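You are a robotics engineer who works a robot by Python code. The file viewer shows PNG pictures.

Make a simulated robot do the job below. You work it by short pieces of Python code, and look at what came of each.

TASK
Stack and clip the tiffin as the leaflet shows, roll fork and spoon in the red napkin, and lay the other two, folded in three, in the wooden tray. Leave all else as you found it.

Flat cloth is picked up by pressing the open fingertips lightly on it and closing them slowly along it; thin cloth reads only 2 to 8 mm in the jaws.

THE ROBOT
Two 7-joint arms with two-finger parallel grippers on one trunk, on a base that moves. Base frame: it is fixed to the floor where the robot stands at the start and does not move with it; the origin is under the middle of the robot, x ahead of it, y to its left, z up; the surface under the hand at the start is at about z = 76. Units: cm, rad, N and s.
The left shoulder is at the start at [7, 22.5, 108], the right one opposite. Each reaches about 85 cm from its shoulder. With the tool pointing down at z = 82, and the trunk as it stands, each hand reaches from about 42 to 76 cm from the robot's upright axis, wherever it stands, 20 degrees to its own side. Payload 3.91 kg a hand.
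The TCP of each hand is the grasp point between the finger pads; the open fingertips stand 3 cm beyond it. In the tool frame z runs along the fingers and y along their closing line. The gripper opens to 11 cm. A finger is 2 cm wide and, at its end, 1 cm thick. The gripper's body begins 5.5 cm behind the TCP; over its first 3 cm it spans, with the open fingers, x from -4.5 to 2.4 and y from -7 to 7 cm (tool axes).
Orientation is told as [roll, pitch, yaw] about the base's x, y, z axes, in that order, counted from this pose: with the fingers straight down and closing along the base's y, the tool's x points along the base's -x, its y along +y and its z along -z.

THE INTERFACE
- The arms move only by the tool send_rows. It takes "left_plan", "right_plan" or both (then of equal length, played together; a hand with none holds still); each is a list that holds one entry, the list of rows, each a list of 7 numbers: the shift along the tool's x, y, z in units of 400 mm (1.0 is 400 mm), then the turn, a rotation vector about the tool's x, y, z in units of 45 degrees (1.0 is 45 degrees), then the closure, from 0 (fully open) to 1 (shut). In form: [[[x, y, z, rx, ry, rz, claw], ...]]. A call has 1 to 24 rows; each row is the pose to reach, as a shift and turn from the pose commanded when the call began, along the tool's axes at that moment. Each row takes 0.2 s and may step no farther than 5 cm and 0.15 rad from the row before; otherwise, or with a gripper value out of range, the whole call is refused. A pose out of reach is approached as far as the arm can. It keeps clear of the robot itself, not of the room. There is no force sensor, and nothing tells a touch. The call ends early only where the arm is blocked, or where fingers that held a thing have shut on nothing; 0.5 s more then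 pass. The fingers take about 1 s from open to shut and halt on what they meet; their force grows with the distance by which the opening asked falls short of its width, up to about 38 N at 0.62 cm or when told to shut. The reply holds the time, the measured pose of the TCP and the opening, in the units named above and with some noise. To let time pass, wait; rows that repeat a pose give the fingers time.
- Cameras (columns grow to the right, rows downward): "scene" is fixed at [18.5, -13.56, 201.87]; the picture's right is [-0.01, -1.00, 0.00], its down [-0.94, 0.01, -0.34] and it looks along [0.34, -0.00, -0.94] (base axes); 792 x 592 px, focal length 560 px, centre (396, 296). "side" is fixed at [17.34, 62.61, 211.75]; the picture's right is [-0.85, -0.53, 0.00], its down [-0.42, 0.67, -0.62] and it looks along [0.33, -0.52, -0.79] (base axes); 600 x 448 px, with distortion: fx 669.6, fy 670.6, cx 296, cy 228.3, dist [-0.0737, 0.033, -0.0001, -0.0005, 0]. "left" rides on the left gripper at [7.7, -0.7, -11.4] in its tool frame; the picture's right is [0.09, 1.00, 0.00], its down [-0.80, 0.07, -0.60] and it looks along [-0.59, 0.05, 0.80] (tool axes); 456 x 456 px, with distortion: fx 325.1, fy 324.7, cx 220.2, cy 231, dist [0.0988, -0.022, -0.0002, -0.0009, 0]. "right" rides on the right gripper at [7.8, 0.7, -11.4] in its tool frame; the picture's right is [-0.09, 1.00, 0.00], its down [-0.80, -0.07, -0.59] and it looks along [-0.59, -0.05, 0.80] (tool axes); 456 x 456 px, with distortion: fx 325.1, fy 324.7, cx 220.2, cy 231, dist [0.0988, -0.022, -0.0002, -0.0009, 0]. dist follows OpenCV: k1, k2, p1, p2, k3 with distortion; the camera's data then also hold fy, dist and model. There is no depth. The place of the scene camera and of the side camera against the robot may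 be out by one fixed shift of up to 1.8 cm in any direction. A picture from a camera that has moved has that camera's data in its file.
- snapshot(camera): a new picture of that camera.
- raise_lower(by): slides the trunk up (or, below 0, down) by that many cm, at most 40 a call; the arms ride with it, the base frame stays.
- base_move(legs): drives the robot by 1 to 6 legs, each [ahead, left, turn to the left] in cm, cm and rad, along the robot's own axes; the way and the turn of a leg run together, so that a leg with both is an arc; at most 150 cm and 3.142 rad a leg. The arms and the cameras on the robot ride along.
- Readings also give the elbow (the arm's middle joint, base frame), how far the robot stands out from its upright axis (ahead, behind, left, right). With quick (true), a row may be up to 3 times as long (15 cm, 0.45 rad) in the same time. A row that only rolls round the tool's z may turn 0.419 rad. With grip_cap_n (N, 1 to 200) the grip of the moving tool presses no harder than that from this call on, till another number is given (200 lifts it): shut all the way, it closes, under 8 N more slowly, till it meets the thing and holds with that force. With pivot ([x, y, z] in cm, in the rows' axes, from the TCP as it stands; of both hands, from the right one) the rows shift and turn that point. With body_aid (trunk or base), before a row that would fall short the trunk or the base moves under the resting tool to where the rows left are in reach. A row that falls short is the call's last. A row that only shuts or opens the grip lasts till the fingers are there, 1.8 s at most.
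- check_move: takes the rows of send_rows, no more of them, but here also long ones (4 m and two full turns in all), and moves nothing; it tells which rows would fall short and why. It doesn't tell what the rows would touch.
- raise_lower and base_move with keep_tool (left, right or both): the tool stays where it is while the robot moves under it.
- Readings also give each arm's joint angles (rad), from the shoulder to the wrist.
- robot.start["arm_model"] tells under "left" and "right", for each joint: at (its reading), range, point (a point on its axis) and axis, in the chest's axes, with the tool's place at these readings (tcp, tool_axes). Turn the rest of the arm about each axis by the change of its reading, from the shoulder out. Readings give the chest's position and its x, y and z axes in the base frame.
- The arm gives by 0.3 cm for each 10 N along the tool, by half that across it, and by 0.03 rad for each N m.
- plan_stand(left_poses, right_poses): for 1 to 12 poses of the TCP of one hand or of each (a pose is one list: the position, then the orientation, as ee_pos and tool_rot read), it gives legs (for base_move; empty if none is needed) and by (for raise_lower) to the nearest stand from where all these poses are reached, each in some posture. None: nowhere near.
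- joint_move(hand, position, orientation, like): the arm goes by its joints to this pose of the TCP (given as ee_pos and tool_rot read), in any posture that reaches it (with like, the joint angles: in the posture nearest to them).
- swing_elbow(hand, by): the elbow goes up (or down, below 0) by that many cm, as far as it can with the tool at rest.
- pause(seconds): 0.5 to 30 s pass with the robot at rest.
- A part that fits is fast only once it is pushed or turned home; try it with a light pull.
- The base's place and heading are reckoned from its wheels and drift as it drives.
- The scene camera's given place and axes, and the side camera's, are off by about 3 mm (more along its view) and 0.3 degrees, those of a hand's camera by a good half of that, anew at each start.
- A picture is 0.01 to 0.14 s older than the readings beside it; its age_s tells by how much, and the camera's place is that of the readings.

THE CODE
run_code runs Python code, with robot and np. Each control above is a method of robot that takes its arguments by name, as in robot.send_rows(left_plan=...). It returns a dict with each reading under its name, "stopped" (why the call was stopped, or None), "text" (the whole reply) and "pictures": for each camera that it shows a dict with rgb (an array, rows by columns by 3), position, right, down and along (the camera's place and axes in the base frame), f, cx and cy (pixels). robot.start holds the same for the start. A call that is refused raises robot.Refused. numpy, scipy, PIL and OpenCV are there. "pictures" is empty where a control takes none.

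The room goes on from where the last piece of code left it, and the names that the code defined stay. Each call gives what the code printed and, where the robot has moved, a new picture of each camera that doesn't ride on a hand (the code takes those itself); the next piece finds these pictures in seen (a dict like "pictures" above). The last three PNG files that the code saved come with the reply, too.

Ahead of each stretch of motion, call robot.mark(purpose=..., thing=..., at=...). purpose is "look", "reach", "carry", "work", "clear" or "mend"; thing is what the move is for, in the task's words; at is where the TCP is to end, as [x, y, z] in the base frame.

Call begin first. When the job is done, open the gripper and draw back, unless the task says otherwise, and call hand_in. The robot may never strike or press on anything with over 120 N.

Request:
begin()

```text
The code runs in /workdir/runs/start0.
time_s: 0.0
left_ee_pos: [37.45, -2.2, 94.48]
left_tool_rot: [-0.002, 0.002, 0.0]
left_opening: 11.0
left_joint angles: [2.707, 0.01, -2.262, 1.99, -0.496, 0.805, -2.684]
left_elbow: [20.8, 21.3, 134.6]
right_ee_pos: [36.55, -49.36, 93.25]
right_tool_rot: [0.002, 0.002, 0.0]
right_opening: 11.0
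right_joint angles: [0.089, 2.218, -0.241, 1.881, -1.227, 0.571, 1.874]
right_elbow: [7.4, -46.7, 125.8]
trunk travel left (down, up): [-57.5, 36.5]
robot x, y, heading: [0.09, 0.07, 0.001]
stands out: [43.0, 26.0, 29.0, 56.0]
chest position: [0.31, -0.23, 107.93]
chest axes: [[1.0, 0.0, -0.0029], [0.0, 1.0, 0.0022], [0.0029, -0.0022, 1.0]]
at 0 s; pictures: scene, side
```

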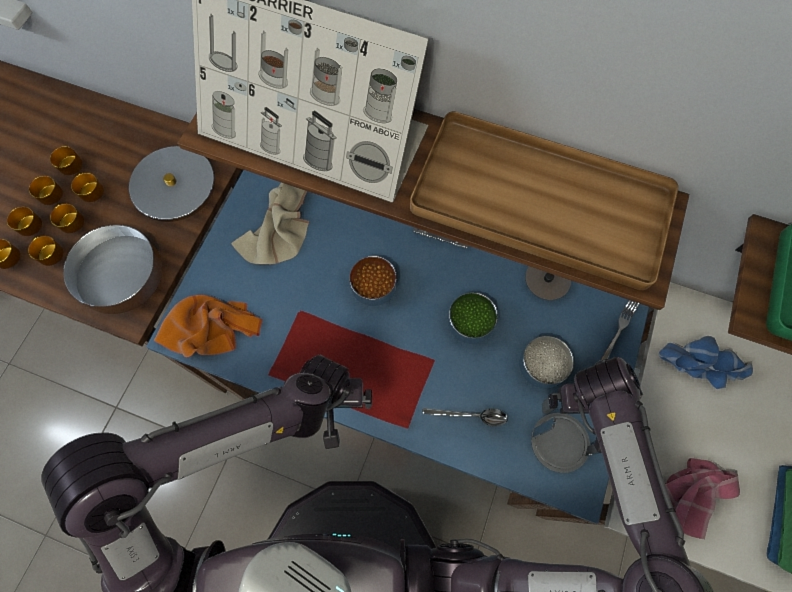

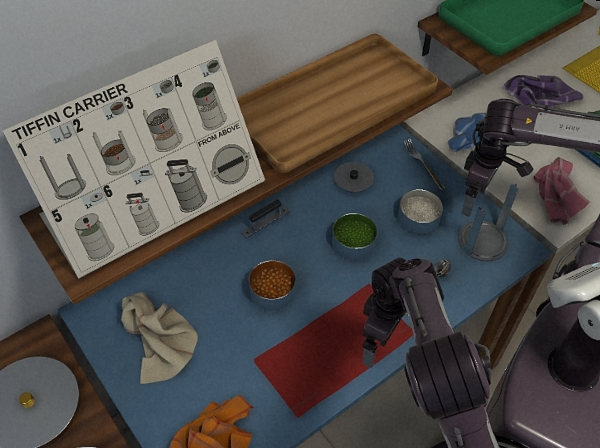

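```python
import cv2, json
from PIL import Image
print(robot.start.keys())
print(robot.start['text'])
P=robot.start['pictures']
for k,v in P.items():
    print(k,{a:(b if a!='rgb' else b.shape) for a,b in v.items()})
def save(img,name,box=None,s=1):
    if box is not None:
        x0,y0,x1,y1=box; img=img[y0:y1,x0:x1]
    im=Image.fromarray(img)
    if s!=1: im=im.resize((int(im.width*s),int(im.height*s)),Image.BICUBIC)
    im.save(name)
save(P['scene']['rgb'],'a.png',(180,0,440,210),4.5)
save(P['side']['rgb'],'b.png',(0,30,280,290),4.5)
print(json.dumps(robot.start['arm_model'],default=str))
print([m for m in dir(robot) if not m.startswith('_')])
```

```text
dict_keys(['stopped', 'text', 'time_s', 'left_ee_pos', 'left_tool_rot', 'left_opening', 'left_joint angles', 'left_elbow', 'right_ee_pos', 'right_tool_rot', 'right_opening', 'right_joint angles', 'right_elbow', 'trunk travel left (down, up)', 'robot x, y, heading', 'stands out', 'chest position', 'chest axes', 'pictures', 'arm_model'])
time_s: 0.0
left_ee_pos: [37.45, -2.2, 94.48]
left_tool_rot: [-0.002, 0.002, 0.0]
left_opening: 11.0
left_joint angles: [2.707, 0.01, -2.262, 1.99, -0.496, 0.805, -2.684]
left_elbow: [20.8, 21.3, 134.6]
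right_ee_pos: [36.55, -49.36, 93.25]
right_tool_rot: [0.002, 0.002, 0.0]
right_opening: 11.0
right_joint angles: [0.089, 2.218, -0.241, 1.881, -1.227, 0.571, 1.874]
right_elbow: [7.4, -46.7, 125.8]
trunk travel left (down, up): [-57.5, 36.5]
robot x, y, heading: [0.09, 0.07, 0.001]
stands out: [43.0, 26.0, 29.0, 56.0]
chest position: [0.31, -0.23, 107.93]
chest axes: [[1.0, 0.0, -0.0029], [0.0, 1.0, 0.0022], [0.0029, -0.0022, 1.0]]
scene {'position': array([ 18.5 , -13.56, 201.87]), 'right': array([-0.0073, -1.    ,  0.    ]), 'down': array([-0.9391,  0.0068, -0.3437]), 'along': array([ 0.3437, -0.0025, -0.9391]), 'f': 560.2, 'cx': 396.0, 'cy': 296.0, 'age_s': 0.093, 'rgb': (592, 792, 3)}
right {'position': array([ 28.79, -48.69, 104.8 ]), 'right': array([0.0886, 0.9961, 0.0017]), 'down': array([ 0.8012, -0.0723,  0.594 ]), 'along': array([ 0.5918, -0.0513, -0.8045]), 'f': 325.1, 'cx': 220.2, 'cy': 231.0, 'fy': 324.7, 'dist': array([ 0.0988, -0.022 , -0.0002, -0.0009,  0.    ]), 'model': 'radial', 'age_s': 0.088, 'rgb': (456, 456, 3)}
left {'position': array([ 29.83,  -2.81, 105.98]), 'right': array([-0.0881,  0.9961, -0.0018]), 'down': array([0.801 , 0.0719, 0.5943]), 'along': array([ 0.5921,  0.0509, -0.8042]), 'f': 325.1, 'cx': 220.2, 'cy': 231.0, 'fy': 324.7, 'dist': array([ 0.0988, -0.022 , -0.0002, -0.0009,  0.    ]), 'model': 'radial', 'age_s': 0.092, 'rgb': (456, 456, 3)}
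side {'position': array([ 17.34,  62.61, 211.75]), 'right': array([-0.8473, -0.531 ,  0.    ]), 'down': array([-0.4182,  0.6673, -0.6163]), 'along': array([ 0.3273, -0.5222, -0.7875]), 'f': 669.6, 'cx': 296.0, 'cy': 228.3, 'fy': 670.6, 'dist': array([-0.0737,  0.033 , -0.0001, -0.0005,  0.    ]), 'model': 'radial', 'age_s': 0.069, 'rgb': (448, 600, 3)}
{"left": {"at": [2.70701, 0.01117, -2.26142, 1.98968, -0.49515, 0.80425, -2.68432], "range": [[-1.15192, 2.96706], [-0.40143, 2.56563], [-2.56563, 2.56563], [0.03491, 2.51327], [-1.46608, 1.46608], [-2.00713, 2.00713], [-3.00197, 3.00197]], "point": [[6.69, 15.73, 0.0], [6.69, 22.73, -0.01], [10.46, 22.85, 8.16], [20.41, 21.58, 26.72], [31.95, 0.75, 10.95], [36.82, -1.67, 5.79], [36.85, -1.71, 0.29]], "axis": [[0.0, -1.0, 0.0022], [-0.9083, 0.0009, 0.4184], [-0.4183, -0.0131, -0.9082], [0.6972, 0.6363, -0.3303], [-0.619, 0.3018, -0.7251], [0.4415, 0.8972, -0.0035], [-0.0047, 0.0062, 1.0]], "slides": [false, false, false, false, false, false, false], "tcp": [36.91, -1.79, -13.21], "tool_axes": [[-1.0, 0.0, -0.0047], [0.0, 1.0, -0.0062], [0.0047, -0.0062, -1.0]]}, "right": {"at": [0.08849, 2.21814, -0.24155, 1.88146, -1.22662, 0.56985, 1.87361], "range": [[-1.15192, 2.96706], [-0.40143, 2.56563], [-2.56563, 2.56563], [0.03491, 2.51327], [-1.46608, 1.46608], [-2.00713, 2.00713], [-3.00197, 3.00197]], "point": [[6.69, -15.27, 0.07], [6.69, -22.27, 0.09], [6.2, -29.43, 5.51], [7.01, -46.45, 17.95], [34.7, -45.03, 11.05], [35.93, -48.91, 4.75], [35.95, -48.93, -0.75]], "axis": [[0.0, -1.0, 0.0022], [-0.9958, -0.0002, -0.0913], [-0.055, -0.7964, 0.6023], [0.1674, 0.5873, 0.7918], [0.2484, -0.8024, 0.5426], [0.9546, 0.2978, 0.0033], [0.0043, -0.0025, -1.0]], "slides": [false, false, false, false, false, false, false], "tcp": [36.01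, -48.96, -14.25], "tool_axes": [[-1.0, 0.0004, -0.0043], [0.0004, 1.0, -0.0025], [0.0043, -0.0025, -1.0]]}}
['Refused', 'start']
at 0 s; pictures: a.png, b.png
```

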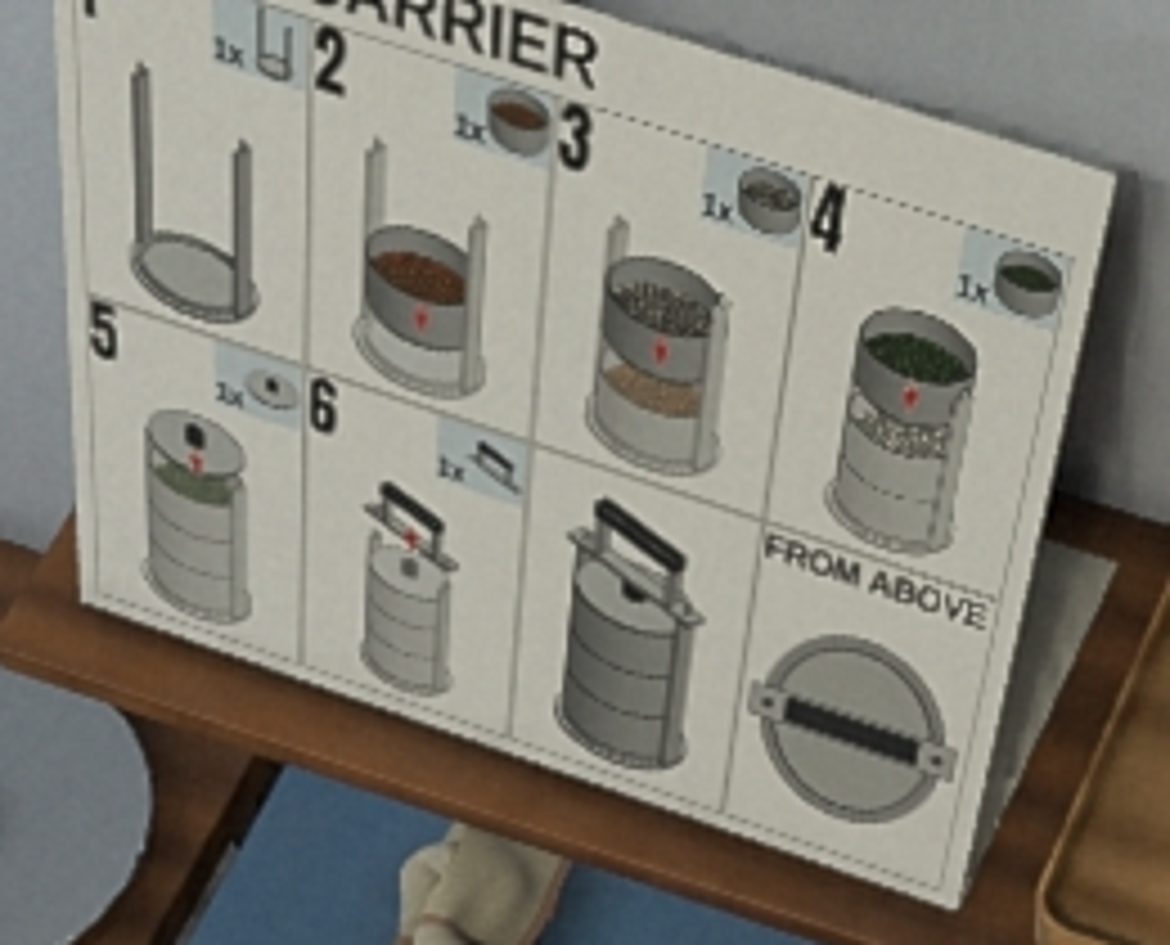

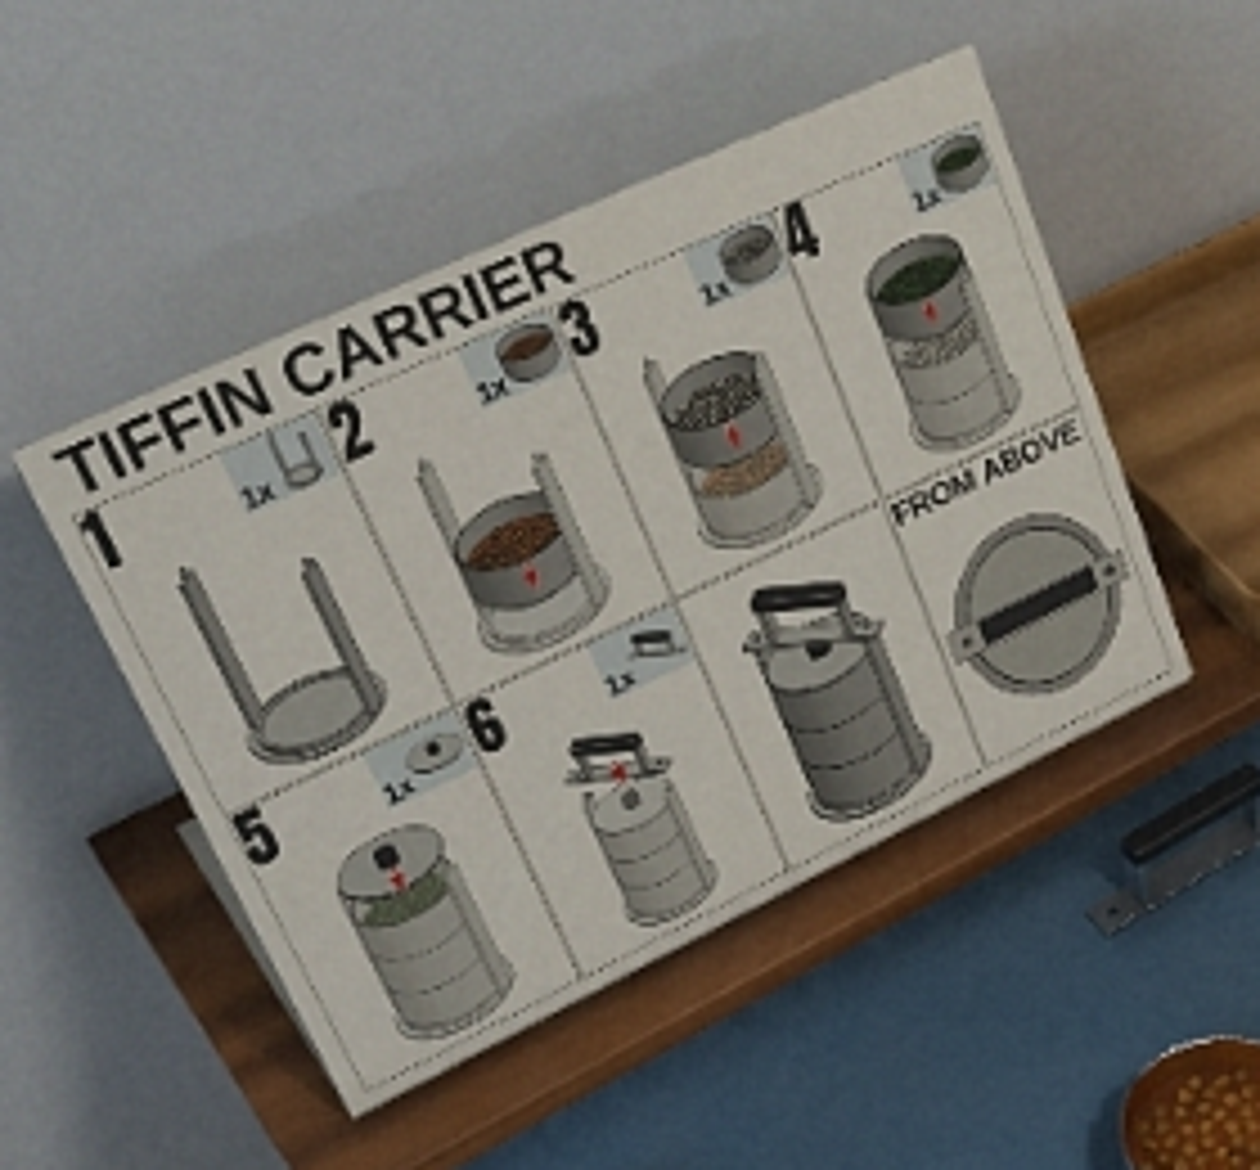

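```python
im=np.hstack([P['left']['rgb'],P['right']['rgb']])
save(im,'a.png',None,2)
save(P['scene']['rgb'],'b.png',(400,200,680,530),4)
save(P['side']['rgb'],'c.png',(220,110,560,320),4.5)
```

```text
at 0 s; pictures: a.png, b.png, c.png
```

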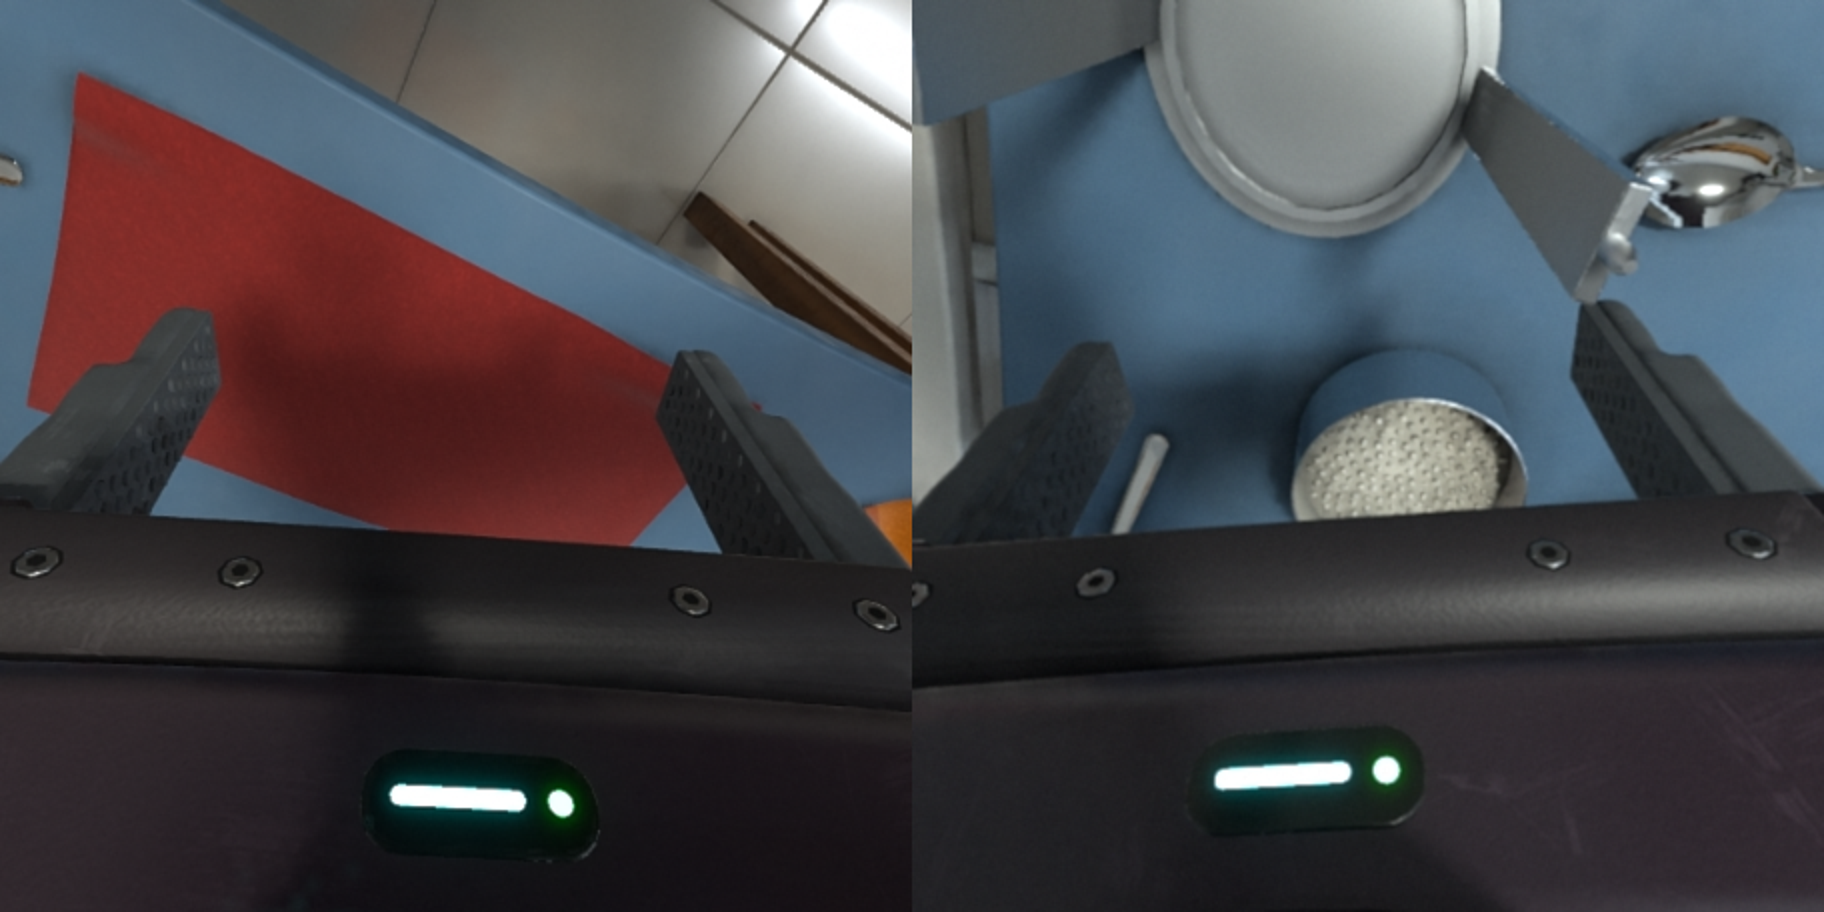

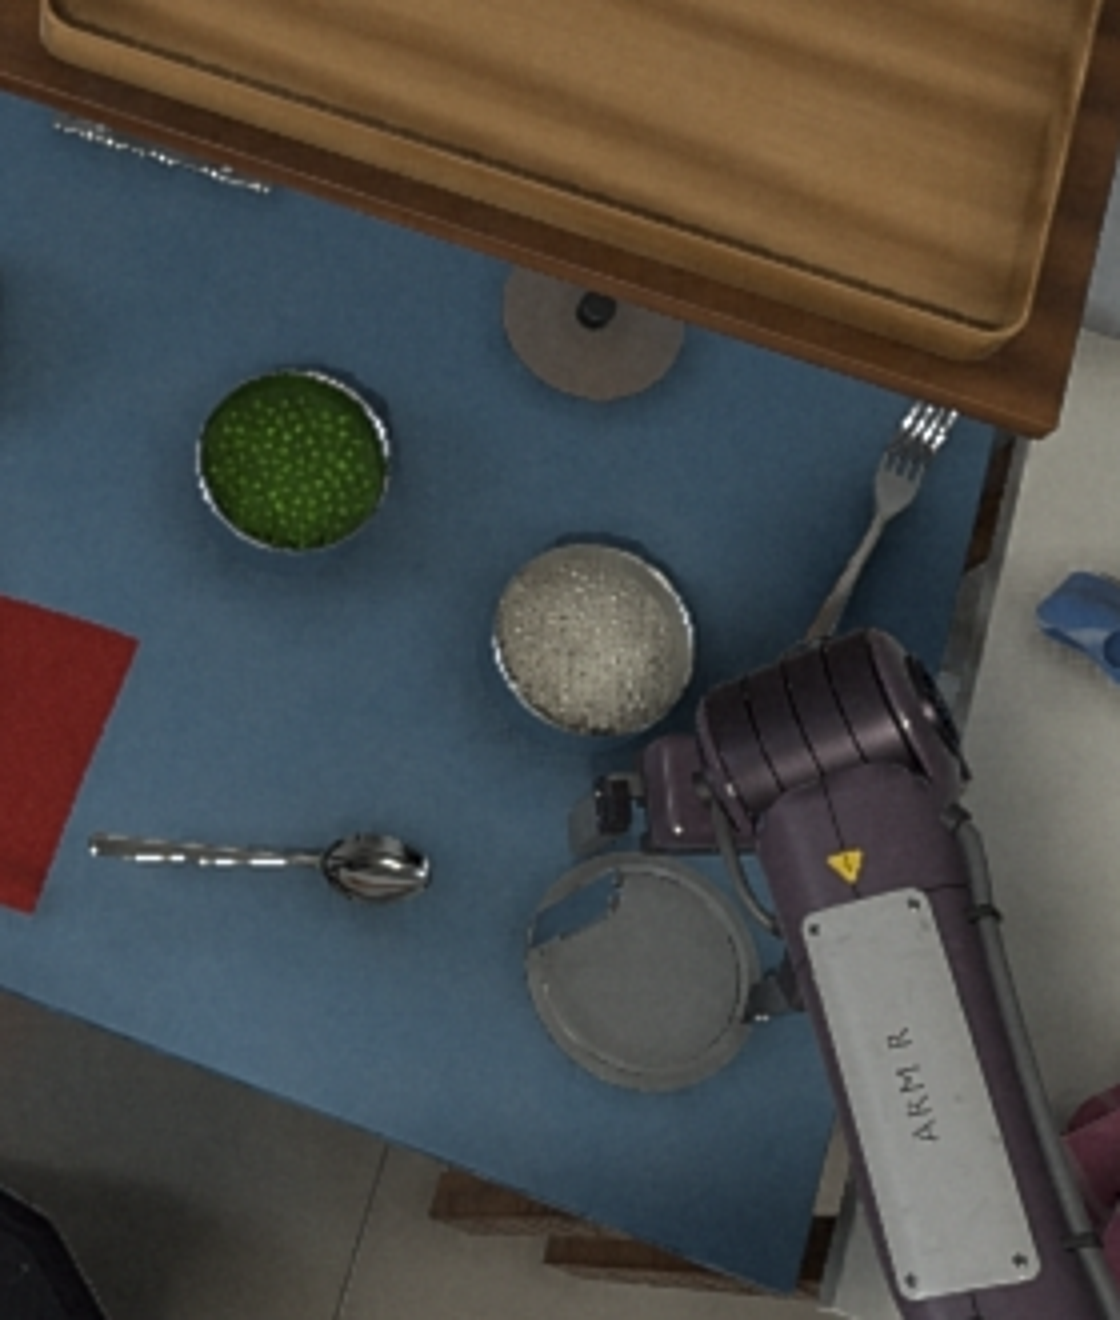

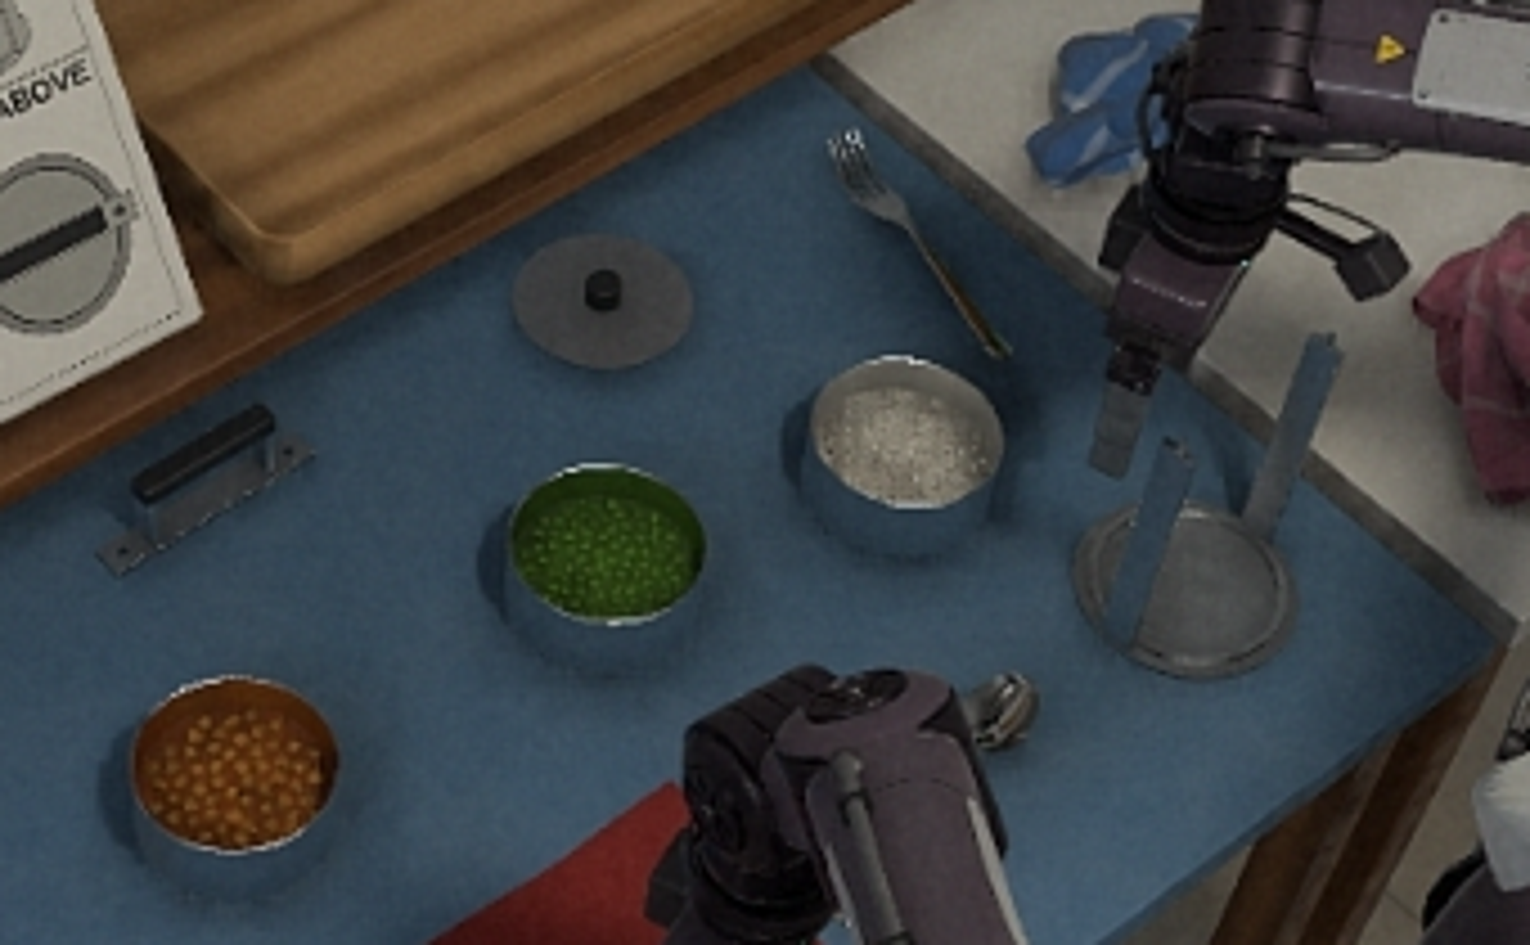

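```python
from scipy.spatial.transform import Rotation as Rot
from scipy.optimize import least_squares
def Kof(c):
    return np.array([[c['f'],0,c['cx']],[0,c.get('fy',c['f']),c['cy']],[0,0,1.]]), np.array(c.get('dist',np.zeros(5)),float)
def Rof(c):
    R=np.array([c['right'],c['down'],c['along']],float)
    u,s,vt=np.linalg.svd(R); return u@vt
def proj(c,X):
    X=np.atleast_2d(np.array(X,float)); K,d=Kof(c)
    q=(X-c['position'])@Rof(c).T
    x=q[:,:2]/q[:,2:]; r2=(x**2).sum(1)
    k1,k2,p1,p2,k3=d
    rad=1+k1*r2+k2*r2**2+k3*r2**3
    xd=x[:,0]*rad+2*p1*x[:,0]*x[:,1]+p2*(r2+2*x[:,0]**2)
    yd=x[:,1]*rad+p1*(r2+2*x[:,1]**2)+2*p2*x[:,0]*x[:,1]
    return np.c_[xd*K[0,0]+K[0,2],yd*K[1,1]+K[1,2]]
def ray(c,uv):
    K,d=Kof(c); uv=np.array(uv,float).reshape(-1,1,2)
    x=cv2.undistortPoints(uv,K,d).reshape(-1,2)
    v=np.c_[x,np.ones(len(x))]@Rof(c)
    return v/np.linalg.norm(v,axis=1,keepdims=True)
def onz(c,uv,z):
    v=ray(c,uv); t=(z-c['position'][2])/v[:,2]
    return c['position']+v*t[:,None]
def tri(obs):
    A=np.zeros((3,3));b=np.zeros(3)
    for c,uv in obs:
        v=ray(c,uv)[0]; M=np.eye(3)-np.outer(v,v); A+=M;b+=M@c['position']
    X=np.linalg.solve(A,b)
    return X,[np.round(proj(c,X)[0]-uv,1) for c,uv in obs]
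def snap(cam,n=1):
    ps=[robot.snapshot(camera=cam)['pictures'][cam] for i in range(n)]
    c=dict(ps[-1]); 
    c['rgb']=np.clip(np.mean([p['rgb'].astype(float) for p in ps],0).round(),0,255).astype(np.uint8)
    for k in ['position','right','down','along']: c[k]=np.mean([p[k] for p in ps],0)
    return c
from PIL import ImageDraw
def view(c,name,box=None,s=2,pts=None,lines=None,grid=None,gain=1.0):
    img=c['rgb']; 
    if gain!=1: img=np.clip(255*(img/255.)**(1/gain),0,255).astype(np.uint8)
    if box is None: box=(0,0,img.shape[1],img.shape[0])
    x0,y0,x1,y1=box
    im=Image.fromarray(img[y0:y1,x0:x1]); im=im.resize((int(im.width*s),int(im.height*s)),Image.BICUBIC)
    d=ImageDraw.Draw(im)
    f=lambda p:((p[0]-x0+.5)*s,(p[1]-y0+.5)*s)
    if grid:
        for x in range((x0//grid+1)*grid,x1,grid):
            d.line([f((x,y0)),(f((x,y0))[0],8)],fill=(255,255,0)); d.text((f((x,y0))[0]+2,8),str(x),fill=(255,255,0))
            for y in range((y0//grid+1)*grid,y1,grid):
                p=f((x,y)); d.ellipse([p[0]-1,p[1]-1,p[0]+1,p[1]+1],fill=(255,255,0))
        for y in range((y0//grid+1)*grid,y1,grid):
            d.text((2,f((x0,y))[1]-5),str(y),fill=(255,255,0))
    if pts is not None:
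        for p in proj(c,pts):
            p=f(p); d.line([p[0]-4,p[1],p[0]+4,p[1]],fill=(255,0,255)); d.line([p[0],p[1]-4,p[0],p[1]+4],fill=(255,0,255))
    if lines is not None:
        for L in lines:
            d.line([f(p) for p in proj(c,L)],fill=(0,255,0))
    if name: im.save(name)
    return im
def circ(c,r,n=60):
    t=np.linspace(0,2*np.pi,n); return np.c_[c[0]+r*np.cos(t),c[1]+r*np.sin(t),np.full(n,c[2])]
np.set_printoptions(precision=2,suppress=True,linewidth=150)
S0=snap('scene',8); D0=snap('side',8); L0=snap('left',4); R0=snap('right',4)
view(S0,'a.png',(130,150,450,450),4,grid=20,gain=1.3)
view(D0,'b.png',(40,220,440,448),4,grid=20,gain=1.3)
view(R0,'c.png',(0,0,456,300),3.5,grid=20,gain=1.1)
```

```text
at 0 s; pictures: a.png, b.png, c.png
```

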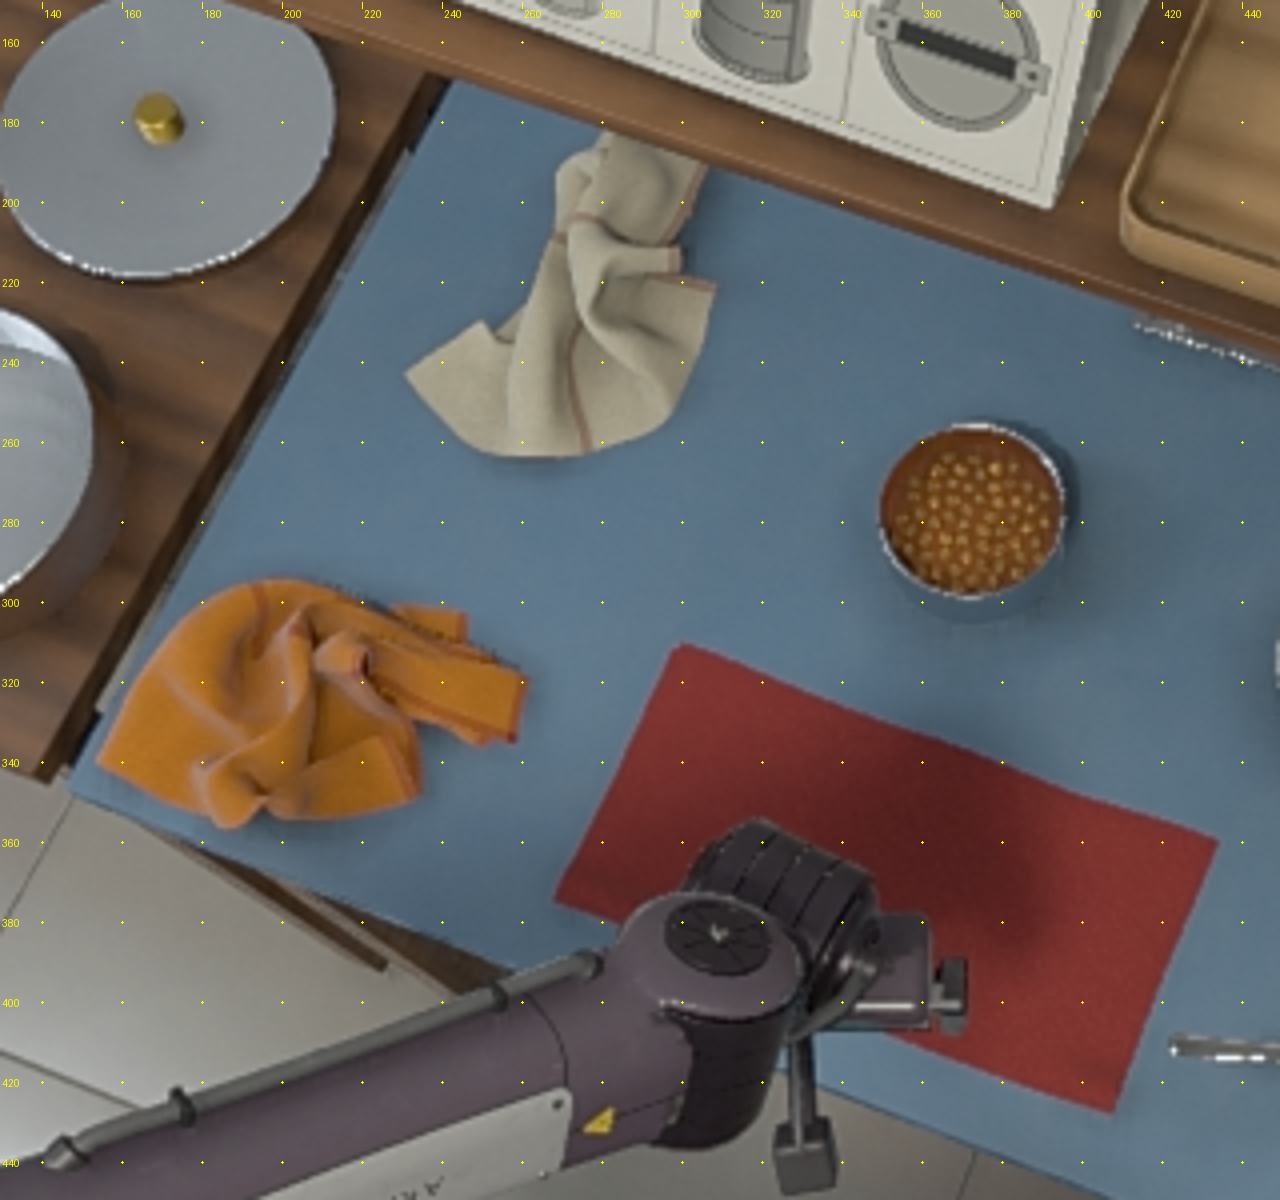

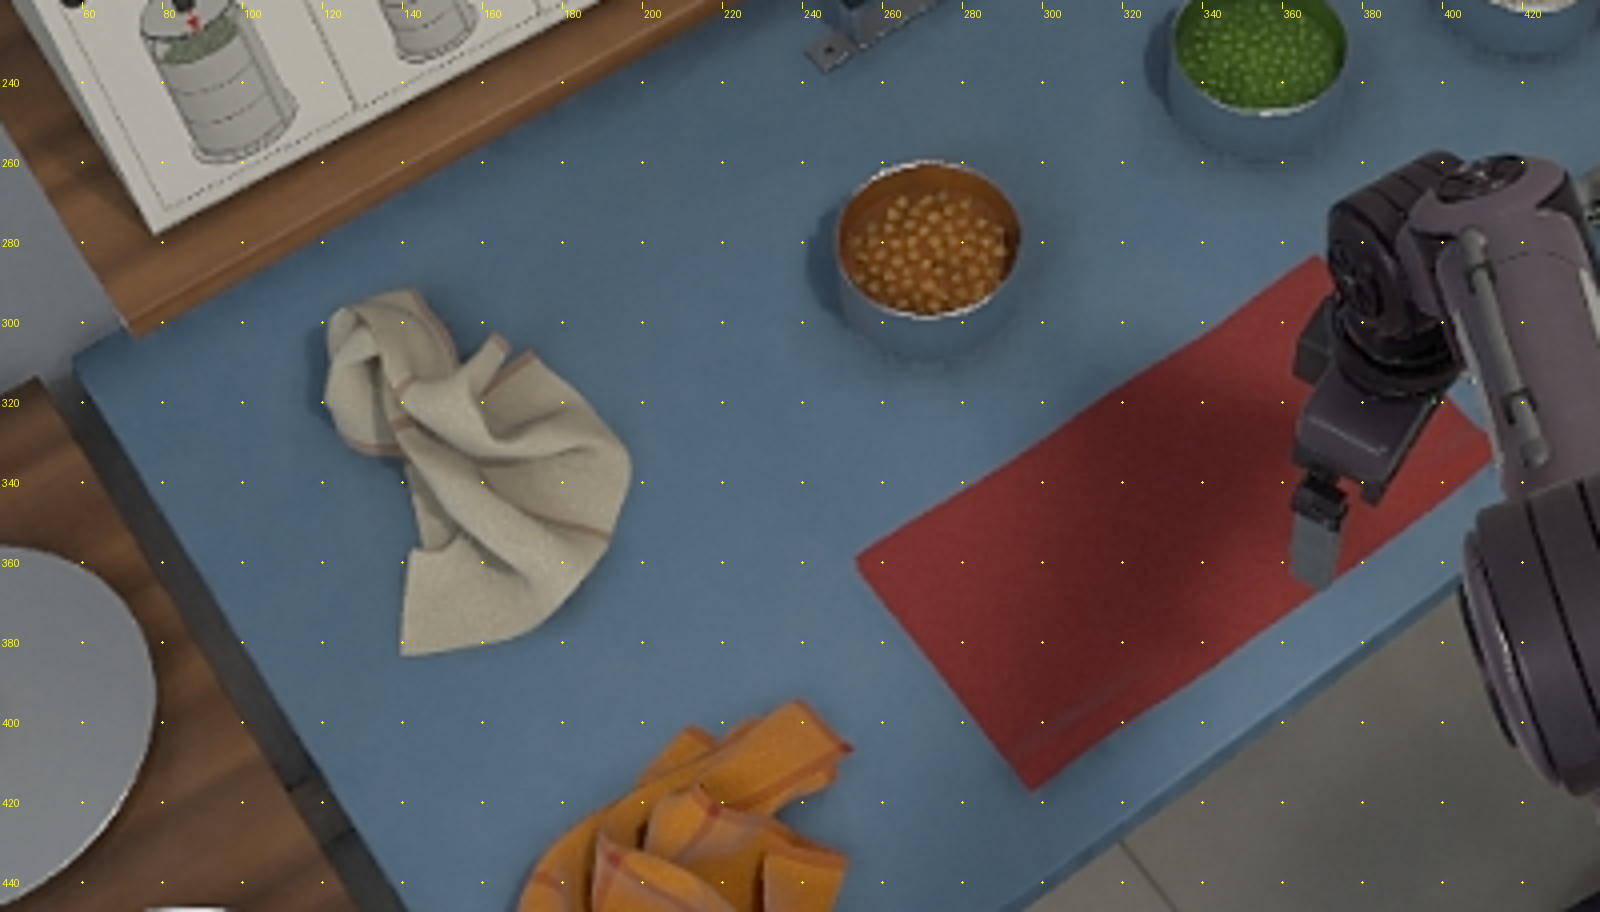

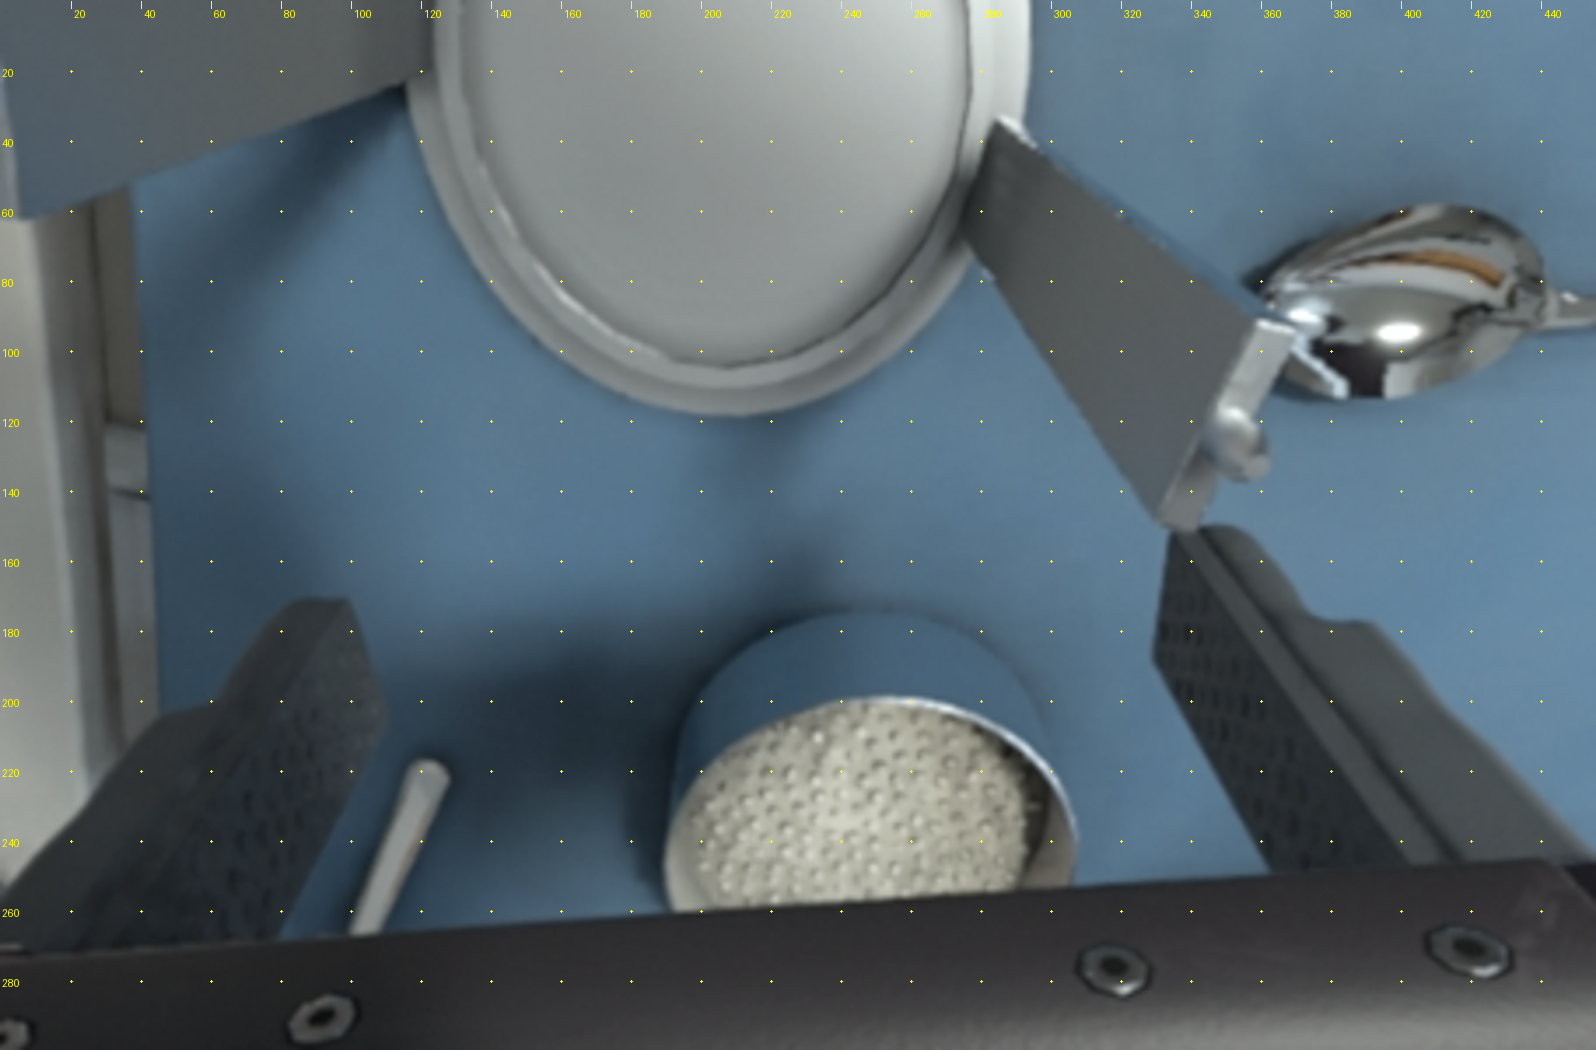

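```python
view(S0,'a.png',(400,200,680,530),4,grid=20,gain=1.3)
view(D0,'b.png',(220,110,560,320),4.5,grid=20,gain=1.4)
view(L0,'c.png',(0,0,456,300),3.5,grid=20,gain=1.1)
```

```text
at 0 s; pictures: a.png, b.png, c.png
```

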